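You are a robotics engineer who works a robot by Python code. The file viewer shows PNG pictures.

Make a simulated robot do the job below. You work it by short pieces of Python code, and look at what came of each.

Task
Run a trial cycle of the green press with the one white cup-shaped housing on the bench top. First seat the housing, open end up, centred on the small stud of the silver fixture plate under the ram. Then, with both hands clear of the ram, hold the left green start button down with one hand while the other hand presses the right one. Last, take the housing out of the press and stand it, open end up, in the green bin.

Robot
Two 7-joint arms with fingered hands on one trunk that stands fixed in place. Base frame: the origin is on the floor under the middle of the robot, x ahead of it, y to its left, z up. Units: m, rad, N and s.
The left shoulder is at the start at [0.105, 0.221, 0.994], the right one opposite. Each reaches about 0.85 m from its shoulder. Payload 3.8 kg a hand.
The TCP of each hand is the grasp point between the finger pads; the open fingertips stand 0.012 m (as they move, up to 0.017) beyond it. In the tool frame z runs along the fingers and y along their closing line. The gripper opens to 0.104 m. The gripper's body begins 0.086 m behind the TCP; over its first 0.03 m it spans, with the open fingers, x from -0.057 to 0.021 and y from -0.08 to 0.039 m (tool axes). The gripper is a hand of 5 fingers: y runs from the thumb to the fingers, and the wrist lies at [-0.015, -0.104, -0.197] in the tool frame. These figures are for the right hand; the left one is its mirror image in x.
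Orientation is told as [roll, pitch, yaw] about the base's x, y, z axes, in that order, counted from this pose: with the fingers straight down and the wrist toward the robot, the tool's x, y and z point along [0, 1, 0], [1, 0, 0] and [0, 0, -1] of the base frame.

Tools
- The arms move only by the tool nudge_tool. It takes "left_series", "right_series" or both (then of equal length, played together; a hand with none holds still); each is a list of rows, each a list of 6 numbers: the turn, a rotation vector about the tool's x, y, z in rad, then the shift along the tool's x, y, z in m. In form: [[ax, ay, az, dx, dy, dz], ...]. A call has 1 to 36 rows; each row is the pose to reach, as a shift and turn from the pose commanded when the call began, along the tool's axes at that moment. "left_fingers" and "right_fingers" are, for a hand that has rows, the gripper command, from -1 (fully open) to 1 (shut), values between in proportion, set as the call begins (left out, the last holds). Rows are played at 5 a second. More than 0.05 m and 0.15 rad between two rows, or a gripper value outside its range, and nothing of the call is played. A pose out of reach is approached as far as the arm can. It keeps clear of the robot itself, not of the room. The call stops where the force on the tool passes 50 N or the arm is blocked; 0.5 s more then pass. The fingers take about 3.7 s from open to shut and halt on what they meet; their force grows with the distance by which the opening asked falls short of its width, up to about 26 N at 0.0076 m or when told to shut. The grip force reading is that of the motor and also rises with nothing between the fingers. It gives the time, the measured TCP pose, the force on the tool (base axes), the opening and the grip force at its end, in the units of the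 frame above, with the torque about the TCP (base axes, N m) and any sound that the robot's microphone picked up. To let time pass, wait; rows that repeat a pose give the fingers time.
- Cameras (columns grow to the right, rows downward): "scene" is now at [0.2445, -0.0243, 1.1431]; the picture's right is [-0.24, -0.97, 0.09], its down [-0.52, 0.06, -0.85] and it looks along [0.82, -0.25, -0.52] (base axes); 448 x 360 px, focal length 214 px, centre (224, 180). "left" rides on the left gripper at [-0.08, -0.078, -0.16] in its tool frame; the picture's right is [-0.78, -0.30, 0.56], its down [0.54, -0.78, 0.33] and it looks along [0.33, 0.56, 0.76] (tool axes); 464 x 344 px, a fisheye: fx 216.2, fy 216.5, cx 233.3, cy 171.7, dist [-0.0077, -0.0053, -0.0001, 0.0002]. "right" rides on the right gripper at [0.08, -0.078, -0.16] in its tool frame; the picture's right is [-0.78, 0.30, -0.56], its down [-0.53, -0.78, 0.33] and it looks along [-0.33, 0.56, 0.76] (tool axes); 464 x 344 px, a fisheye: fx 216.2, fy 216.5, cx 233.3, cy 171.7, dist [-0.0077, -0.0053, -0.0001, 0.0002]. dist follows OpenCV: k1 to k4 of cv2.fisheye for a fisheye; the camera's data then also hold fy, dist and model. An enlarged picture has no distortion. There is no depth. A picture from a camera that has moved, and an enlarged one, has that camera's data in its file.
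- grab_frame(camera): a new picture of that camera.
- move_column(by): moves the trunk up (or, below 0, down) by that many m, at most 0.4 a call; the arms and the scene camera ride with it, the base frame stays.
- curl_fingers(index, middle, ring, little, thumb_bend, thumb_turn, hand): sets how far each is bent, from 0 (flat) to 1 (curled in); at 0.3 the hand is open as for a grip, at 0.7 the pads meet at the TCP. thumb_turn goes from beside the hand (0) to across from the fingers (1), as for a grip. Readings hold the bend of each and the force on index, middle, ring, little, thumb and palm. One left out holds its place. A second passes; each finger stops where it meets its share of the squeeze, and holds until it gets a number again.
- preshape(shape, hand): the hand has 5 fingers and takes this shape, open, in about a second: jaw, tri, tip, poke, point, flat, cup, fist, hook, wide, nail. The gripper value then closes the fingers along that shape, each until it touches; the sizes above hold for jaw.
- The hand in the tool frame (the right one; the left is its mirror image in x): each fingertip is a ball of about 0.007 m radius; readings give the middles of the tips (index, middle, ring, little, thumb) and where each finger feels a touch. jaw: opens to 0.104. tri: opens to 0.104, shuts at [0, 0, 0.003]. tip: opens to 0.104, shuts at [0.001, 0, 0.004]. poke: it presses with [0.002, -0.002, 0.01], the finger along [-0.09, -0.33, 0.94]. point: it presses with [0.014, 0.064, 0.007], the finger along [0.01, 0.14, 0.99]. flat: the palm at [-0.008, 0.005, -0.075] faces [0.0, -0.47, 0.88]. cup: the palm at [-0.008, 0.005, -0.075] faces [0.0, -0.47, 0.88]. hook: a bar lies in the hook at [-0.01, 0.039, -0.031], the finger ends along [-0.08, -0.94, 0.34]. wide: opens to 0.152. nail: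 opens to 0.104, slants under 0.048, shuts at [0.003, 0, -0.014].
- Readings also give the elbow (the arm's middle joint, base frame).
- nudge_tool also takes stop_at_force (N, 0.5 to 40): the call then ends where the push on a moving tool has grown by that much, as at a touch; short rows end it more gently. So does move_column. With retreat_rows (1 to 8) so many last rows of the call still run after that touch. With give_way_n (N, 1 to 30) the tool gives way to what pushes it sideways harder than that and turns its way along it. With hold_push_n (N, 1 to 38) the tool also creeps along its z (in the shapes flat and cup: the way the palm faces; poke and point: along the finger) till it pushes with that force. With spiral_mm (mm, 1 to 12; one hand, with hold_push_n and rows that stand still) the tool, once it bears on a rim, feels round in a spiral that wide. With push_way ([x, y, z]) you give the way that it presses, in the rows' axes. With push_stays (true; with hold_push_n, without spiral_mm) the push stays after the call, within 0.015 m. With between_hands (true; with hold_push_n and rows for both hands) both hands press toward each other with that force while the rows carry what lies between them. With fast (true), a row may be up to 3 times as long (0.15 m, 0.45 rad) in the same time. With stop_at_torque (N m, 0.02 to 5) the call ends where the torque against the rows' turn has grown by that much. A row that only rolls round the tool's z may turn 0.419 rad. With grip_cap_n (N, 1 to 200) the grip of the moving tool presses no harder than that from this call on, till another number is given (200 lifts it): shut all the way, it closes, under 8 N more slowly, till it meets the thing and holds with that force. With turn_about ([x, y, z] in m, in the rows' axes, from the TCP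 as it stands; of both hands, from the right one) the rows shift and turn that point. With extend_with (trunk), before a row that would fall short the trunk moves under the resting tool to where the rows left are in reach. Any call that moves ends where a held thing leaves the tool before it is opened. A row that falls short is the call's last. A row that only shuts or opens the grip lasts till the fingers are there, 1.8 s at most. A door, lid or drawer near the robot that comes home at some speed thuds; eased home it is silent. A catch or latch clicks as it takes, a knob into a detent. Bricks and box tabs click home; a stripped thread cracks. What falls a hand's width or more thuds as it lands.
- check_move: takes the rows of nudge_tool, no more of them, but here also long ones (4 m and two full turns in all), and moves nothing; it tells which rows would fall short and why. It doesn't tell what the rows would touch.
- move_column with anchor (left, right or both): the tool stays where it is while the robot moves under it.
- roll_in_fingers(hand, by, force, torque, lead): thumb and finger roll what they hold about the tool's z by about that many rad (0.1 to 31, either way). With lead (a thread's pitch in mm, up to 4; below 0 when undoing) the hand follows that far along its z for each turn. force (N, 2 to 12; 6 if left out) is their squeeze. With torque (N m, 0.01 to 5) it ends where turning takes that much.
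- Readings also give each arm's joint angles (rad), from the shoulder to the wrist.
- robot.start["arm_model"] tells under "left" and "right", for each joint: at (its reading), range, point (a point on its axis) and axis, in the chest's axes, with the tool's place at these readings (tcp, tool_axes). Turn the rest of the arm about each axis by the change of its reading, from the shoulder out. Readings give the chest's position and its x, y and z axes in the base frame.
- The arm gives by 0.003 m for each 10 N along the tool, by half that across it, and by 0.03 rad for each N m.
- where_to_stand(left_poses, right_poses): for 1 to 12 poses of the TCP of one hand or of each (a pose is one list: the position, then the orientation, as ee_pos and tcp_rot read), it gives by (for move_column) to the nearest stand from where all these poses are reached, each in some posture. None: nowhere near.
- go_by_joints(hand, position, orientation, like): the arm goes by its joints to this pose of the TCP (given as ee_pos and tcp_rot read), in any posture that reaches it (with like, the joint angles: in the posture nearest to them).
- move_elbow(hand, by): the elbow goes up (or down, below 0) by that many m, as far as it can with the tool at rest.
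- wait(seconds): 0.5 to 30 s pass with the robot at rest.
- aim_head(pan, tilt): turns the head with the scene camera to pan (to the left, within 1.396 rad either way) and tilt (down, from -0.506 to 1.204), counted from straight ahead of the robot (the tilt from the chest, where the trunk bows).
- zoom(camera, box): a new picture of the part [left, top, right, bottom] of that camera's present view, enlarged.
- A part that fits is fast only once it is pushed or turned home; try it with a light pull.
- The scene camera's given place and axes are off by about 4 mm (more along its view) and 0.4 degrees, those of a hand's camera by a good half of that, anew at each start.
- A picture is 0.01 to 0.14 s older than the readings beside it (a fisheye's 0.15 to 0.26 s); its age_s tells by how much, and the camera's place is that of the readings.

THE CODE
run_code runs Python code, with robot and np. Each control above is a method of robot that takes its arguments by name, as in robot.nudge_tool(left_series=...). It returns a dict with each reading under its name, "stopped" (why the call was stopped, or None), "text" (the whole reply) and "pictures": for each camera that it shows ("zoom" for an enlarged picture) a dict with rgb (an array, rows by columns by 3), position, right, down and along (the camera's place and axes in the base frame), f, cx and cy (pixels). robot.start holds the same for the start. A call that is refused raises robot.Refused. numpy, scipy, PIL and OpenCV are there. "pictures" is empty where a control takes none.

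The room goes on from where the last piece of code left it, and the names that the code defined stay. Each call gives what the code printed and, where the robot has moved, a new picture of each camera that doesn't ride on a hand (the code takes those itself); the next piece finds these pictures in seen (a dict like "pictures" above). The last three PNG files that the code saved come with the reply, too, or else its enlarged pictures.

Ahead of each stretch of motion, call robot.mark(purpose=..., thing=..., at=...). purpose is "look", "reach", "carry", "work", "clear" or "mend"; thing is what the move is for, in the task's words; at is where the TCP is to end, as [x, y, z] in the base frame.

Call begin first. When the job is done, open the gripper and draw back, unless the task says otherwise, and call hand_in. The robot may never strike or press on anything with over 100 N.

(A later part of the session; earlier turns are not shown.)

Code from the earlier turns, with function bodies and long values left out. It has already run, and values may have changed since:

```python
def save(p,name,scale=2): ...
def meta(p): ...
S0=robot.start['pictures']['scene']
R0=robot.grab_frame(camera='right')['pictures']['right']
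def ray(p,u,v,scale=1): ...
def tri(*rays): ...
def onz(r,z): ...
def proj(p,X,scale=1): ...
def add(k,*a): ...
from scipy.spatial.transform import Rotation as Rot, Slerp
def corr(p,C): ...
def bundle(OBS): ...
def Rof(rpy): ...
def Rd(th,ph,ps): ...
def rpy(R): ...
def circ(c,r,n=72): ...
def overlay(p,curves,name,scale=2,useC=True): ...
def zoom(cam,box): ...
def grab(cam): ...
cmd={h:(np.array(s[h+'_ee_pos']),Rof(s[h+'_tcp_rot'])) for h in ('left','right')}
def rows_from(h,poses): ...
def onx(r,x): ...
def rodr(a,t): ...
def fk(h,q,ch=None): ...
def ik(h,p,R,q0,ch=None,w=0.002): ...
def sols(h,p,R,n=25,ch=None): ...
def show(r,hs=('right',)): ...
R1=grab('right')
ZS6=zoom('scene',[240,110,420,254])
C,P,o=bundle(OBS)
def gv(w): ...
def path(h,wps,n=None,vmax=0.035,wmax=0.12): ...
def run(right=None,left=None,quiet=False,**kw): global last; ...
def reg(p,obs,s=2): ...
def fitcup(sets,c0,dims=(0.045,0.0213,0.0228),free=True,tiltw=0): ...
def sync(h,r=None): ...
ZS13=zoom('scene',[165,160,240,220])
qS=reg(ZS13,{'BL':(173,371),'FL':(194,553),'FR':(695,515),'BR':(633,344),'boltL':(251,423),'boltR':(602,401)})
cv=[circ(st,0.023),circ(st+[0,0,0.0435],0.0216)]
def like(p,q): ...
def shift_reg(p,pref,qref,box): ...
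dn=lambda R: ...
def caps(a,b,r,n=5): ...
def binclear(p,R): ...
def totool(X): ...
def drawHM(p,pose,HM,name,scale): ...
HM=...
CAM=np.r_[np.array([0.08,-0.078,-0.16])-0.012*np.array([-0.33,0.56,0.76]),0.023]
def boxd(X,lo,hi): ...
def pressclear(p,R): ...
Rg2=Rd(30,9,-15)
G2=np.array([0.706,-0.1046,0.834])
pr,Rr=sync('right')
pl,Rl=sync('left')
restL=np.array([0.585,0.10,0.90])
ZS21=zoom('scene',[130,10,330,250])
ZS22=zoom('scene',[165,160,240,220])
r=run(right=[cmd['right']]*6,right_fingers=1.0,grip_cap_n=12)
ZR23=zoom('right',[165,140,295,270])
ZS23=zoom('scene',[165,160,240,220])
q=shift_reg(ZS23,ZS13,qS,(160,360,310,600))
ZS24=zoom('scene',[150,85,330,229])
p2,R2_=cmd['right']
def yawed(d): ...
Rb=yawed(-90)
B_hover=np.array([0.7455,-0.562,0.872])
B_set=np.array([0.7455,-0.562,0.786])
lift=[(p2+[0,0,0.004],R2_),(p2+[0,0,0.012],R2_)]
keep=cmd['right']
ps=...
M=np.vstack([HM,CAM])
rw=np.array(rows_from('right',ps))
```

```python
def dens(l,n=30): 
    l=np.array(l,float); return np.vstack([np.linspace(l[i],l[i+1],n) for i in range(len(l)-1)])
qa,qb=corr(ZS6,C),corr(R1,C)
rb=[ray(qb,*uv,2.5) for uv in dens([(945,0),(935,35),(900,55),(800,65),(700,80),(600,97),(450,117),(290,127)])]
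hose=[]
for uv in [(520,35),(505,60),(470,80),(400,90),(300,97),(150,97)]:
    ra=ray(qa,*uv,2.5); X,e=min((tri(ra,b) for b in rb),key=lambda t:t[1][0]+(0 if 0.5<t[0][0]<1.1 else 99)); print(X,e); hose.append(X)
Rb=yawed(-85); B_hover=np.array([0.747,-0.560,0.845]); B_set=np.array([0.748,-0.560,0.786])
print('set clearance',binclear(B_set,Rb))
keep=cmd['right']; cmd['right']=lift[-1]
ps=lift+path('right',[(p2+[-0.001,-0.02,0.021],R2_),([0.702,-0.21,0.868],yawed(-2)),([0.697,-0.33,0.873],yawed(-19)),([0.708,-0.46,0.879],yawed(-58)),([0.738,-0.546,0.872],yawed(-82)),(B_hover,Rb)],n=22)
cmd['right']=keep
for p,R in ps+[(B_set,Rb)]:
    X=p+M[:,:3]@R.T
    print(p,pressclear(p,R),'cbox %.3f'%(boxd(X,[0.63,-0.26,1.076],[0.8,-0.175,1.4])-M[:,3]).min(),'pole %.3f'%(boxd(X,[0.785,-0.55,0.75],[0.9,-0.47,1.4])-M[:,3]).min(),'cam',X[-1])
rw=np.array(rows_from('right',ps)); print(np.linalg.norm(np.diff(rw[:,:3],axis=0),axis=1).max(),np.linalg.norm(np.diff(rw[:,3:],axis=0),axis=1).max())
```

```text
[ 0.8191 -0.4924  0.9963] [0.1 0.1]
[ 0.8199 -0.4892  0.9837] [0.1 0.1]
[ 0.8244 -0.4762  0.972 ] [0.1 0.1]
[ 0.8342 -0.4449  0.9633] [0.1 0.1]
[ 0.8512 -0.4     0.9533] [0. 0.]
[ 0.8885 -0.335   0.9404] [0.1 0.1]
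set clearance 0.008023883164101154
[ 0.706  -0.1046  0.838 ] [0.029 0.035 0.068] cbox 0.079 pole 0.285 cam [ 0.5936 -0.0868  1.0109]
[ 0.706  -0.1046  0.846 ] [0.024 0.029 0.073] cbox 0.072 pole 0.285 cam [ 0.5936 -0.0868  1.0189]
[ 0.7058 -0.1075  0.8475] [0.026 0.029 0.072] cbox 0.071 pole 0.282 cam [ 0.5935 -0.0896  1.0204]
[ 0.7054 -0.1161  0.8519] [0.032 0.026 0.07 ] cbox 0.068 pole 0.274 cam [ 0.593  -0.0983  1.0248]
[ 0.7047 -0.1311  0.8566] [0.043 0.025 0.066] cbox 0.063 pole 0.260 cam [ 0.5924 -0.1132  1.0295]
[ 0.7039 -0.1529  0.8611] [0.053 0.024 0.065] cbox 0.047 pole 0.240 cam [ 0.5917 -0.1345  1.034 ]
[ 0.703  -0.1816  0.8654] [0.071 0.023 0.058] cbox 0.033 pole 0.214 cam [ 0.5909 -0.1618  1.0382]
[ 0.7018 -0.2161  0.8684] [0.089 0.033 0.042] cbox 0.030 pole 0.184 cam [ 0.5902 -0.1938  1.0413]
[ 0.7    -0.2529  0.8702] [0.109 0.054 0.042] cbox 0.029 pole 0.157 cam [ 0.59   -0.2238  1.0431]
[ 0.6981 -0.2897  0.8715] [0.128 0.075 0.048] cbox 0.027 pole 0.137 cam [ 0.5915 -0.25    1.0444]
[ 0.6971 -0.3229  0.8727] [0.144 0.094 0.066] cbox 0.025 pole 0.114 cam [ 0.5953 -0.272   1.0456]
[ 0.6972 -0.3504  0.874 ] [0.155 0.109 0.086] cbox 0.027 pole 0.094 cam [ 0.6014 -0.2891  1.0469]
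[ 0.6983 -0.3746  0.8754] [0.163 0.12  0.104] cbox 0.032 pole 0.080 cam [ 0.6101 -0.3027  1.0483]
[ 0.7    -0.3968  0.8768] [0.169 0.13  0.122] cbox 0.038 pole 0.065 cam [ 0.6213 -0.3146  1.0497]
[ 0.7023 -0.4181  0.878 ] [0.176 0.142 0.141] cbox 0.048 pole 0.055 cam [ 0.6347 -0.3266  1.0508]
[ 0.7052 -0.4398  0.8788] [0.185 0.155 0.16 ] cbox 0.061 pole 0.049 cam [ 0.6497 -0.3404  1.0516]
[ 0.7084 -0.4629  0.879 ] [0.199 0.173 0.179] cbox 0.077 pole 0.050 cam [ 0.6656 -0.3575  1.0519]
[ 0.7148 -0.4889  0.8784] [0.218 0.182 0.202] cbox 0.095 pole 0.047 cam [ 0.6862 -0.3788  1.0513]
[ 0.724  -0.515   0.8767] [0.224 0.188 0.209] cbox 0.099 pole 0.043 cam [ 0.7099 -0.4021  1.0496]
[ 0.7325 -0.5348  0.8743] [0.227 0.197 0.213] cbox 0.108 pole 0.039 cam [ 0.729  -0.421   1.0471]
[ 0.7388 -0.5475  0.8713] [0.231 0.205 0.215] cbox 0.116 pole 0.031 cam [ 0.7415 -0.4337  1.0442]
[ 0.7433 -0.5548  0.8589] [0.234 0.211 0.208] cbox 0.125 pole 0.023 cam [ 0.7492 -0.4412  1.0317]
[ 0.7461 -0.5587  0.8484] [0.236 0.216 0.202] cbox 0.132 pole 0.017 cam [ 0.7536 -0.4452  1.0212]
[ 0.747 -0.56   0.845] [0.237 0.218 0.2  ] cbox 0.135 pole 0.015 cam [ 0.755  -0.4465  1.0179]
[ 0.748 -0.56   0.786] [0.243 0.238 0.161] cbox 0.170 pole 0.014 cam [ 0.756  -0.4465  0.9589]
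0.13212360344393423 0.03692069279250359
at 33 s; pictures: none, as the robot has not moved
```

```python
robot.mark(purpose='carry',thing='white housing into the green bin',at=B_set.tolist())
r=run(right=ps)
R3=grab('right'); save(R3,'a.png',2)
ZR25=zoom('right',[165,140,295,270]); save(ZR25,'b.png',2)
ZS25=zoom('scene',[285,115,405,211]); save(ZS25,'c.png',2.5)
```

```text
t 38.0 stopped None
right_ee_pos: [0.7463, -0.5593, 0.8438]
right_tcp_rot: [0.516, -0.16, -1.748]
right_contact_force: [0.4, 0.0, -0.1]
right_torque: [0.0, 0.0, 0.03]
right_finger_gap: 0.036
right_gripper_force: 12.4
right_shape: tri
right_bend: [0.56, 0.57, 1.0, 1.0, 0.55, 1.0]
right_finger forces: [6.0, 4.8, 0.0, 0.0, 11.1, 0.1]
right_fingertips: [[0.008, 0.0242, 0.0038], [-0.0087, 0.0229, 0.0035], [-0.0247, -0.004, -0.0643], [-0.0369, -0.0042, -0.07], [0.0005, -0.0284, 0.0038]]
right_touch: [[0.0088, 0.0206, 0.0024], [-0.0064, 0.0189, 0.0048], -, -, [0.0007, -0.0226, 0.0033]]
right_joint angles: [1.517, 0.635, -0.621, 0.864, -0.016, -1.452, 1.784]
right_elbow: [0.3406, -0.382, 0.9211]
right joints allow a turn about the tool's z of: [0.349, -1.571]
trunk travel left (down, up): [-0.094, 0.362]
chest position: [0.0675, -0.0003, 1.0071]
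chest axes: [[0.9422, 0.0, -0.3349], [0.0, 1.0, 0.0], [0.3349, 0.0, 0.9422]]
head pan, tilt: [-0.26, 0.216]
at 38 s; pictures: scene, a.png, b.png, c.png
```

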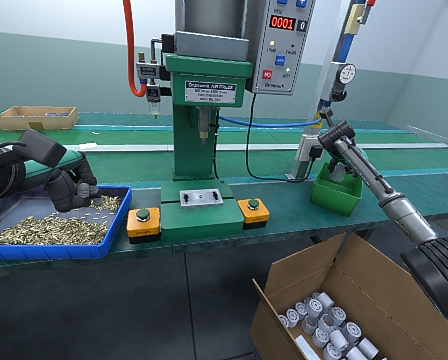

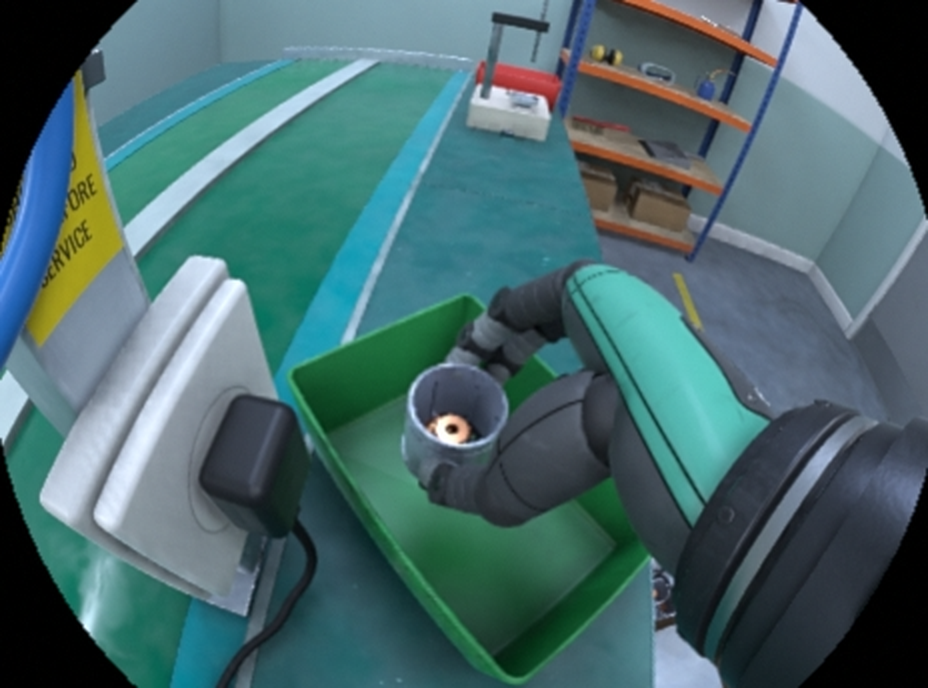

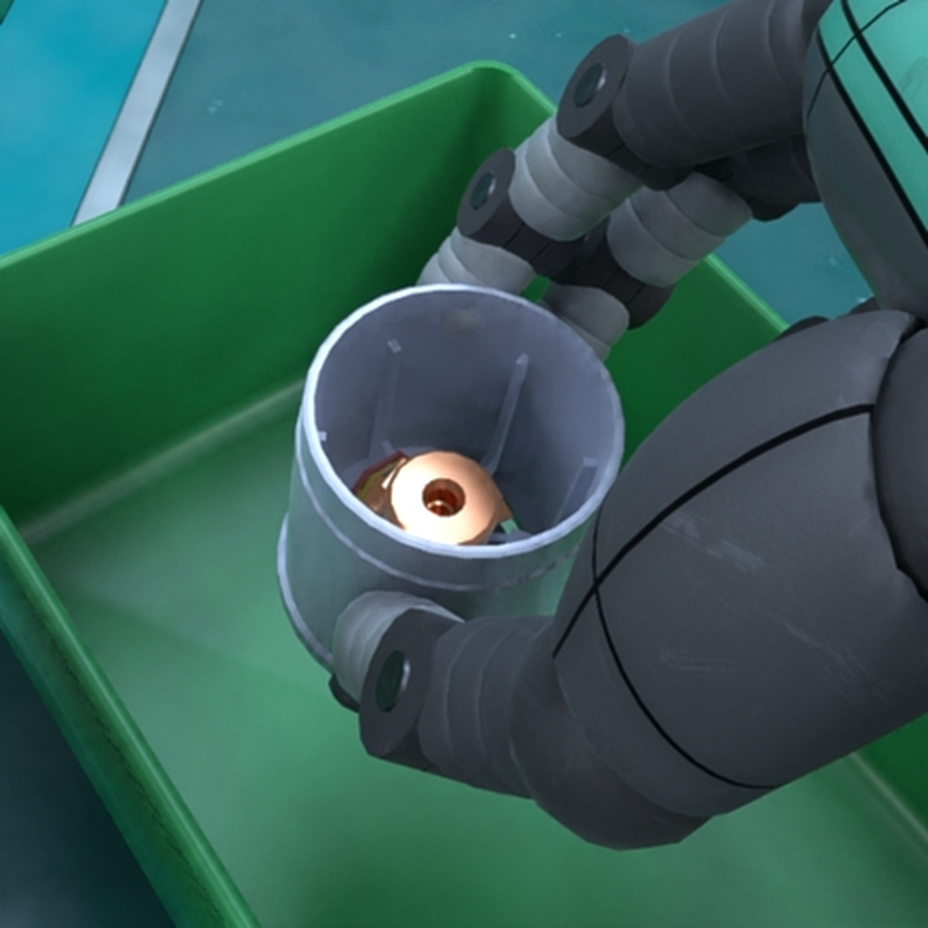

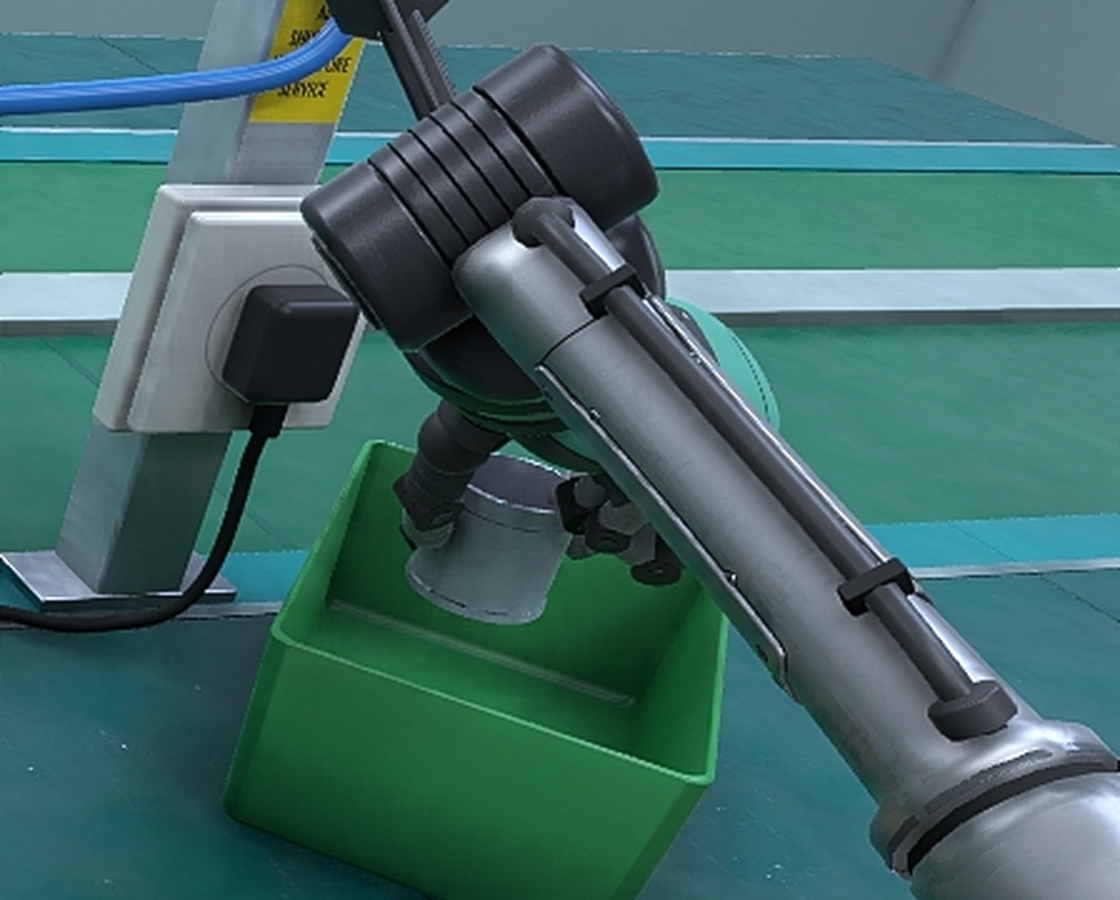

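```python
err=[]
for k,uv in (('A',(513,681)),('D',(291,373)),('C',(468,296))):
    e=onz(ray(corr(R3,C),*uv,2),0.824)-P['bin_'+k]; print(k,e); err.append(np.linalg.norm(e[:2]))
assert max(err)<0.007
pb,Rb_=cmd['right']
r=run(right=path('right',[([0.7482,-0.560,0.797],Rb_)],n=4),quiet=True); print(r['stopped'],r['right_ee_pos'],r['right_contact_force'],r['right_finger forces'])
assert not r['stopped'] and np.linalg.norm(r['right_contact_force'])<2.5
pb,Rb_=cmd['right']
r=run(right=[(pb+[0,0,-d],Rb_) for d in (0.004,0.007,0.009,0.011,0.0125,0.014,0.0155,0.017)],stop_at_force=3)
R4=grab('right'); save(R4,'a.png',2)
ZR26=zoom('right',[165,140,295,270]); save(ZR26,'b.png',2)
ZS26=zoom('scene',[285,125,405,221]); save(ZS26,'c.png',2.5)
```

```text
A [-0.001   0.0025  0.0011]
D [-0.0003 -0.0007  0.0006]
C [0.0009 0.0029 0.0007]
None [0.7467, -0.5599, 0.7958] [0.9, 0.6, -0.5] [6.0, 4.7, 0.0, 0.0, 11.0, 0.0]
t 41.1 stopped stopped in row 7 (right hand): the force on the tool changed by as much as was asked; the commanded pose now lies on the row's line, as far along as the tool got
right_ee_pos: [0.7468, -0.5604, 0.7854]
right_tcp_rot: [0.516, -0.16, -1.748]
right_contact_force: [0.1, -0.5, 1.8]
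right_torque: [0.03, 0.01, -0.01]
right_finger_gap: 0.0356
right_gripper_force: 11.7
right_shape: tri
right_bend: [0.56, 0.57, 1.0, 1.0, 0.55, 1.0]
right_finger forces: [6.1, 4.8, 0.0, 0.1, 11.0, 0.0]
right_fingertips: [[0.008, 0.0242, 0.0038], [-0.0099, 0.0233, 0.0032], [-0.0247, -0.004, -0.0643], [-0.0369, -0.0042, -0.07], [0.0005, -0.0284, 0.0038]]
right_touch: [[0.0077, 0.0196, 0.0025], [-0.0075, 0.0188, 0.0041], -, -, [0.0003, -0.0223, 0.0035]]
right_joint angles: [1.438, 0.628, -0.654, 0.824, -0.007, -1.367, 1.874]
right_elbow: [0.3371, -0.3756, 0.905]
right joints allow a turn about the tool's z of: [0.349, -1.571]
trunk travel left (down, up): [-0.094, 0.362]
chest position: [0.0673, -0.0002, 1.0071]
chest axes: [[0.9423, 0.0, -0.3347], [0.0, 1.0, -0.0001], [0.3347, 0.0001, 0.9423]]
head pan, tilt: [-0.26, 0.216]
stopped in row 7 (right hand): the force on the tool changed by as much as was asked; the commanded pose now lies on the row's line, as far along as the tool got
at 41 s; pictures: scene, a.png, b.png, c.png
```

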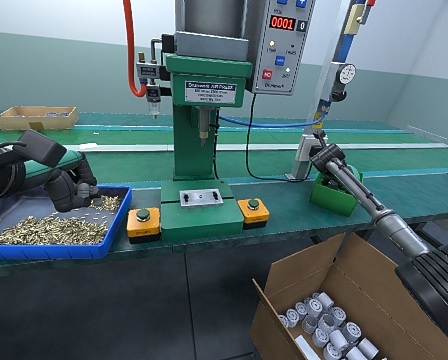

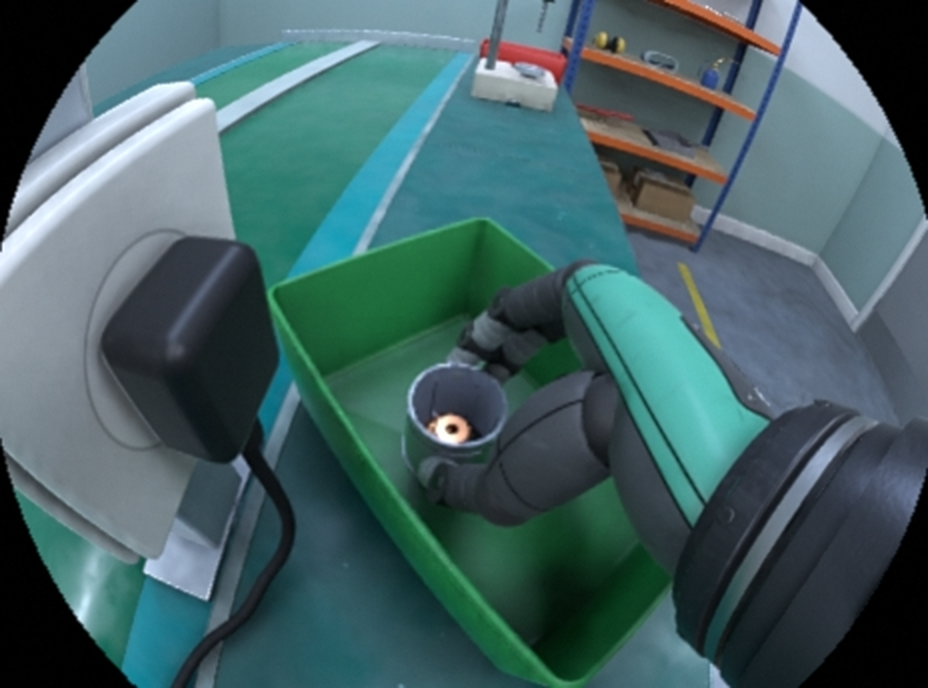

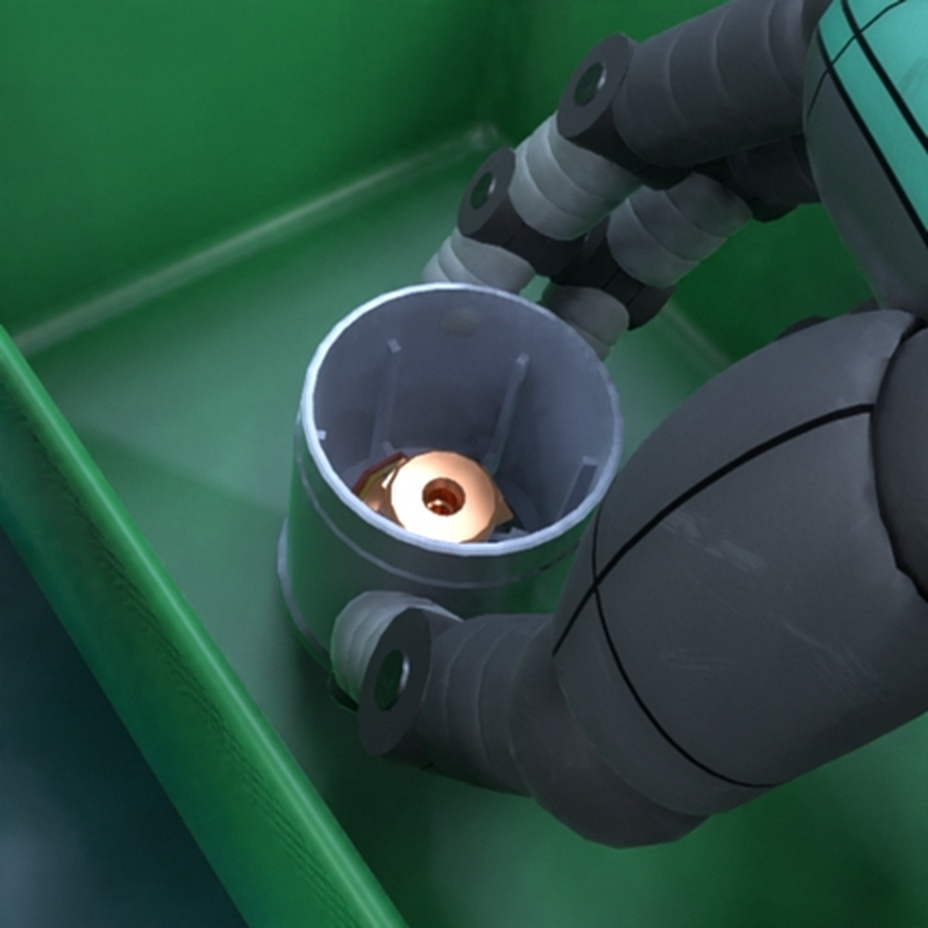

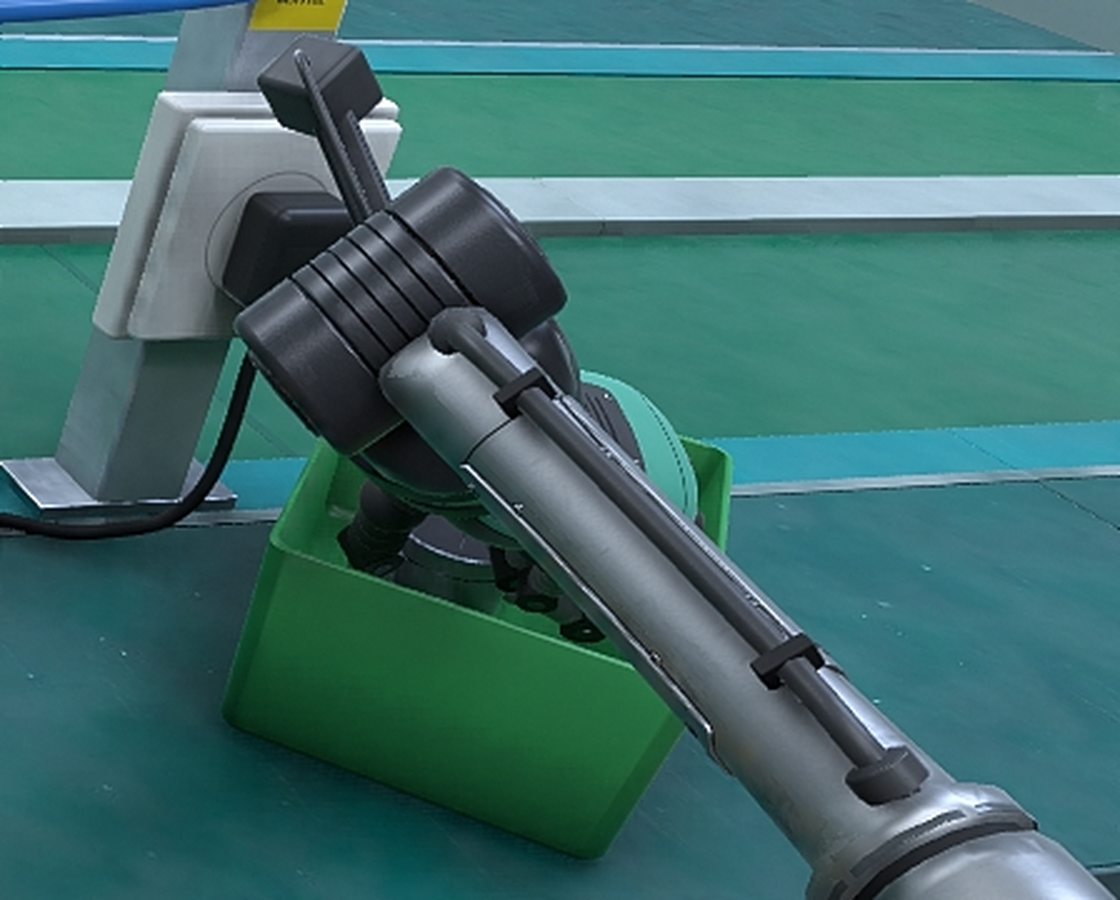

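```python
pb,Rb_=cmd['right']
restR=np.array([0.62,-0.47,0.93])
robot.mark(purpose='clear',thing='white housing standing in the green bin',at=restR.tolist())
r=run(right=[(pb,Rb_)]*2,right_fingers=gv(0.056),quiet=True); print(r['stopped'],r['right_finger_gap'],r['right_finger forces'],r['right_contact_force'],r['right_fingertips'])
assert r['right_finger_gap']>0.052 and max(r['right_finger forces'])<0.6
r=run(right=[(pb+[dx,0,dz],Rb_) for dx,dz in ((0,0.008),(-0.002,0.03),(-0.006,0.056),(-0.012,0.075))],quiet=True); print(r['stopped'],r['right_ee_pos'])
assert not r['stopped']
ZR27=zoom('right',[170,160,310,300]); save(ZR27,'a.png',2)
r=run(right=path('right',[(restR,yawed(-62))],n=7),right_fingers=-1.0)
R5=grab('right'); save(R5,'b.png',2)
ZS27=zoom('scene',[100,0,420,257]); save(ZS27,'c.png',2.5)
```

```text
None 0.0554 [0.0, 0.0, 0.0, 0.1, 0.0, 0.0] [-0.6, -0.3, 0.4] [[0.0089, 0.0351, 0.0041], [-0.009, 0.0348, 0.0037], [-0.0254, -0.0071, -0.0559], [-0.0357, -0.0077, -0.0621], [0.0, -0.0355, 0.003]]
None [0.7332, -0.5615, 0.8598]
t 46.3 stopped None
right_ee_pos: [0.6191, -0.469, 0.928]
right_tcp_rot: [0.528, -0.156, -1.344]
right_contact_force: [0.6, -0.1, -1.0]
right_torque: [0.01, 0.0, -0.01]
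right_finger_gap: 0.1015
right_gripper_force: 0.0
right_shape: tri
right_bend: [0.3, 0.3, 0.95, 0.96, 0.32, 0.97]
right_finger forces: [0.0, 0.1, 0.0, 0.0, 0.1, 0.0]
right_fingertips: [[0.0088, 0.0579, 0.0031], [-0.0096, 0.0591, 0.0035], [-0.0249, -0.0067, -0.0553], [-0.0357, -0.0077, -0.0621], [-0.0002, -0.0599, 0.002]]
right_joint angles: [1.079, 1.14, -0.332, 1.89, 0.475, -1.688, 1.676]
right_elbow: [0.2135, -0.4819, 0.9163]
right joints allow a turn about the tool's z of: [1.396, -6.283]
trunk travel left (down, up): [-0.094, 0.362]
chest position: [0.0662, -0.0006, 1.0074]
chest axes: [[0.9427, 0.0, -0.3337], [0.0, 1.0, 0.0], [0.3337, 0.0, 0.9427]]
head pan, tilt: [-0.26, 0.216]
at 46 s; pictures: scene, a.png, b.png, c.png
```

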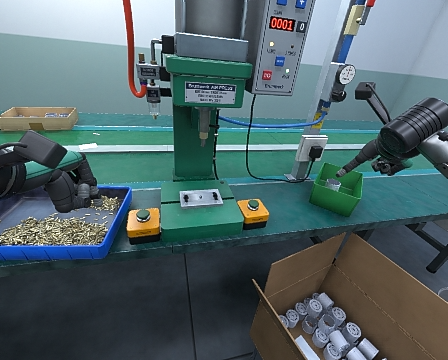

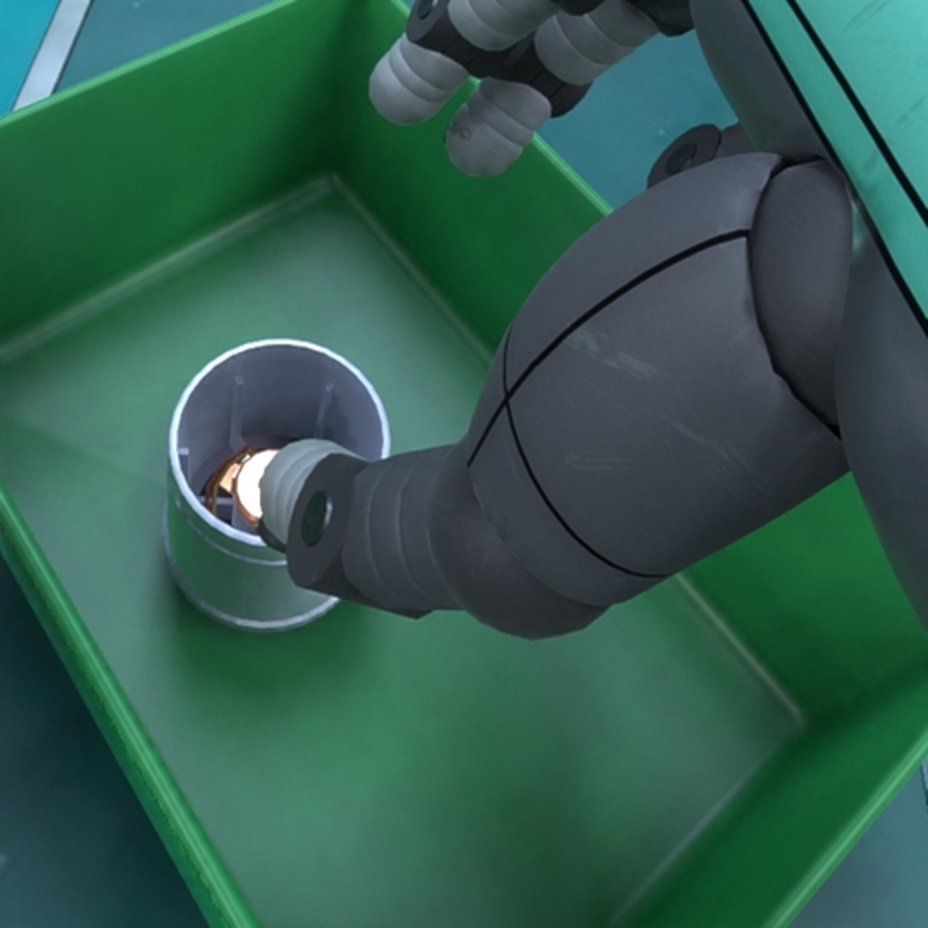

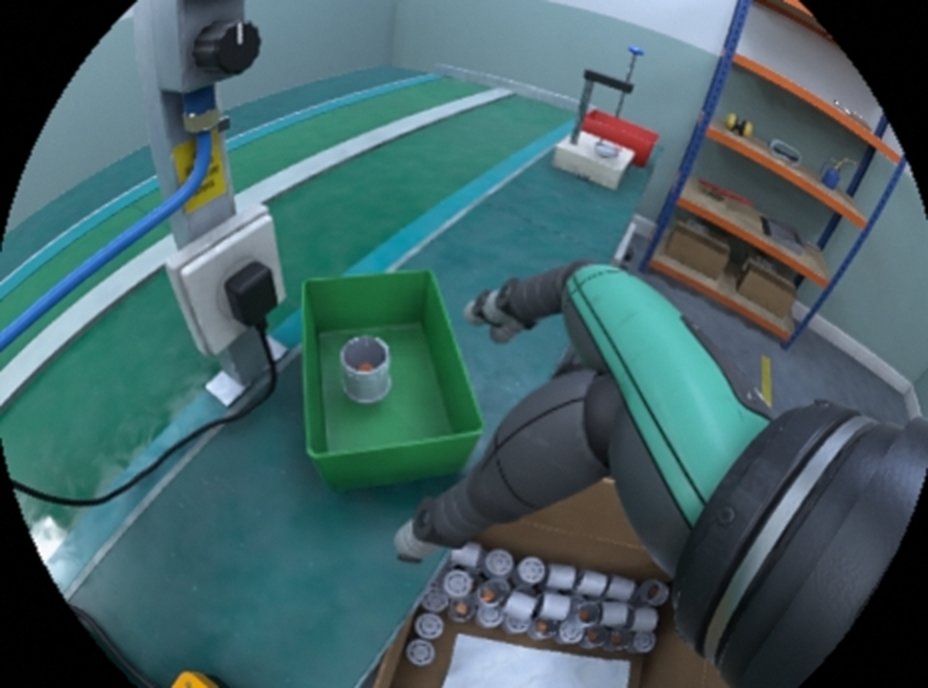

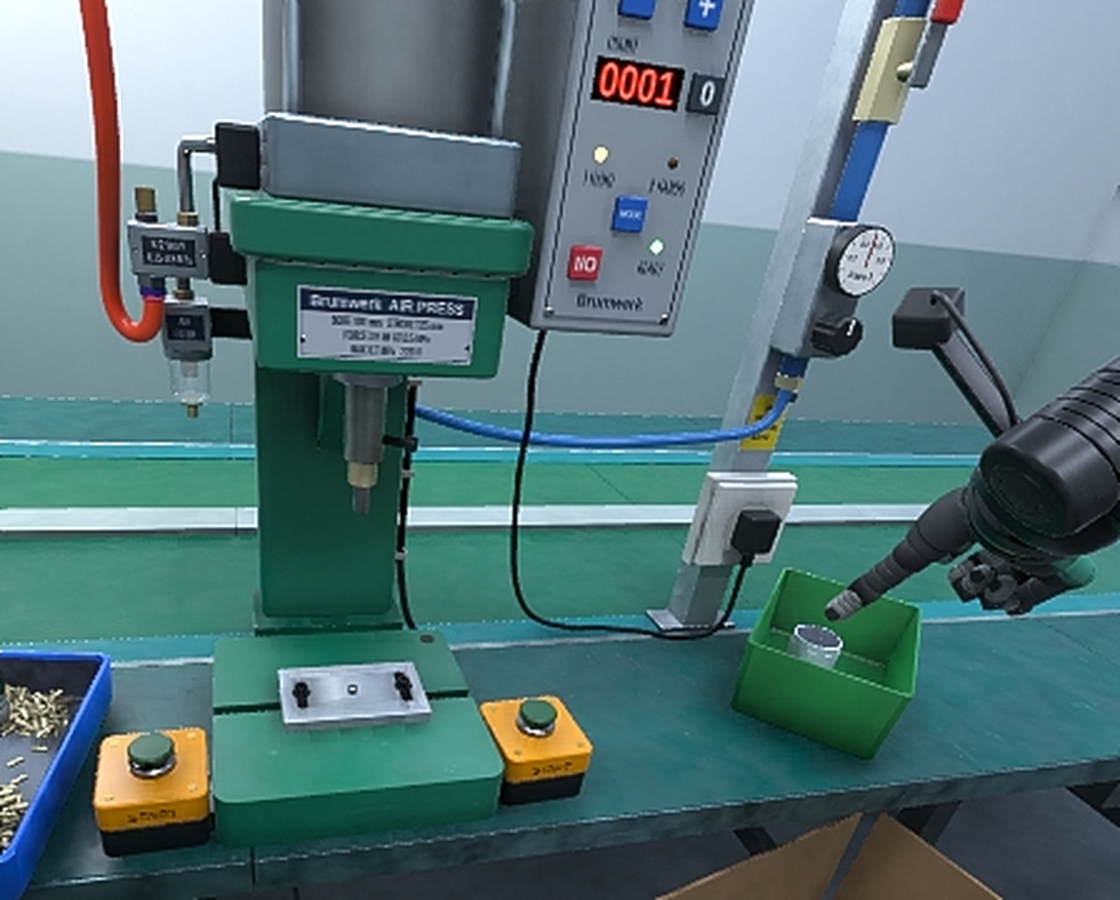

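```python
robot.mark(purpose='clear',thing='left hand, drawn back from the start button',at=restL.tolist())
r=robot.preshape(shape='jaw',hand='left'); print(r['stopped'],r['left_finger_gap'],r['right_finger_gap'],r['left_contact_force'],r['right_contact_force'])
Z=zoom('scene',[295,150,385,222]); overlay(Z,[[P['bin_'+k] for k in 'ABCD']],'a.png')
Z=zoom('right',[140,125,250,250]); save(Z,'b.png',1.5)
```

```text
None 0.0969 0.1015 [-0.1, 0.0, -0.1] [-1.0, -0.3, -0.1]
at 47 s; pictures: scene, a.png, b.png
```

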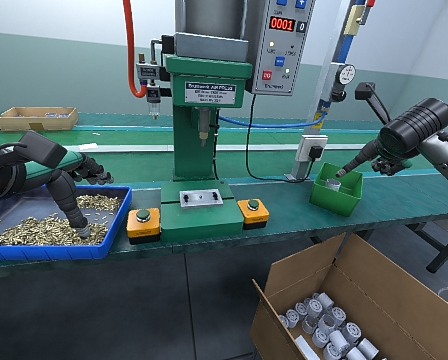

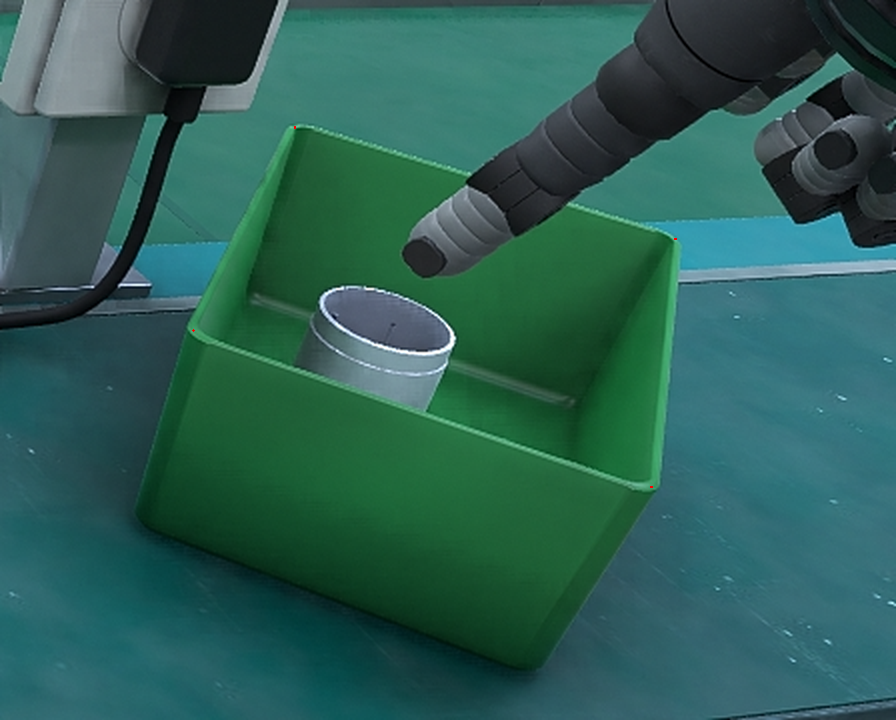

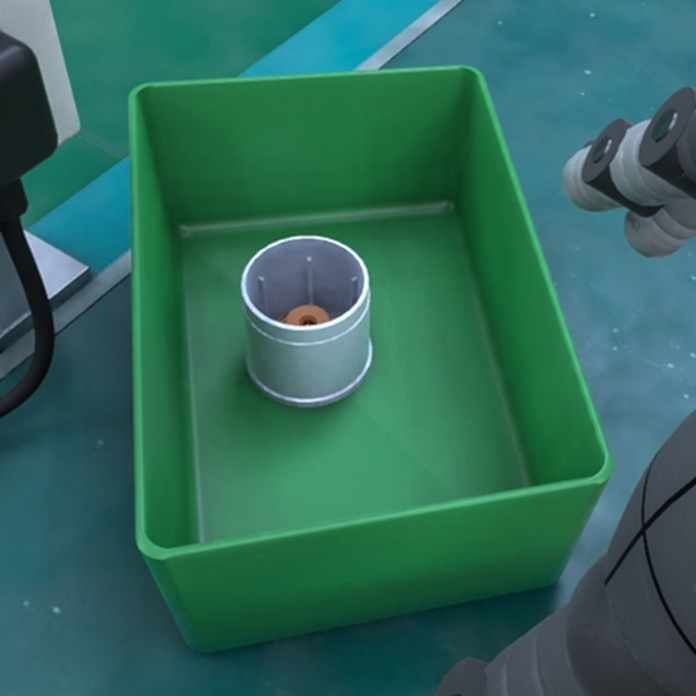

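Request:
hand_in()

```text
Handed in.
```

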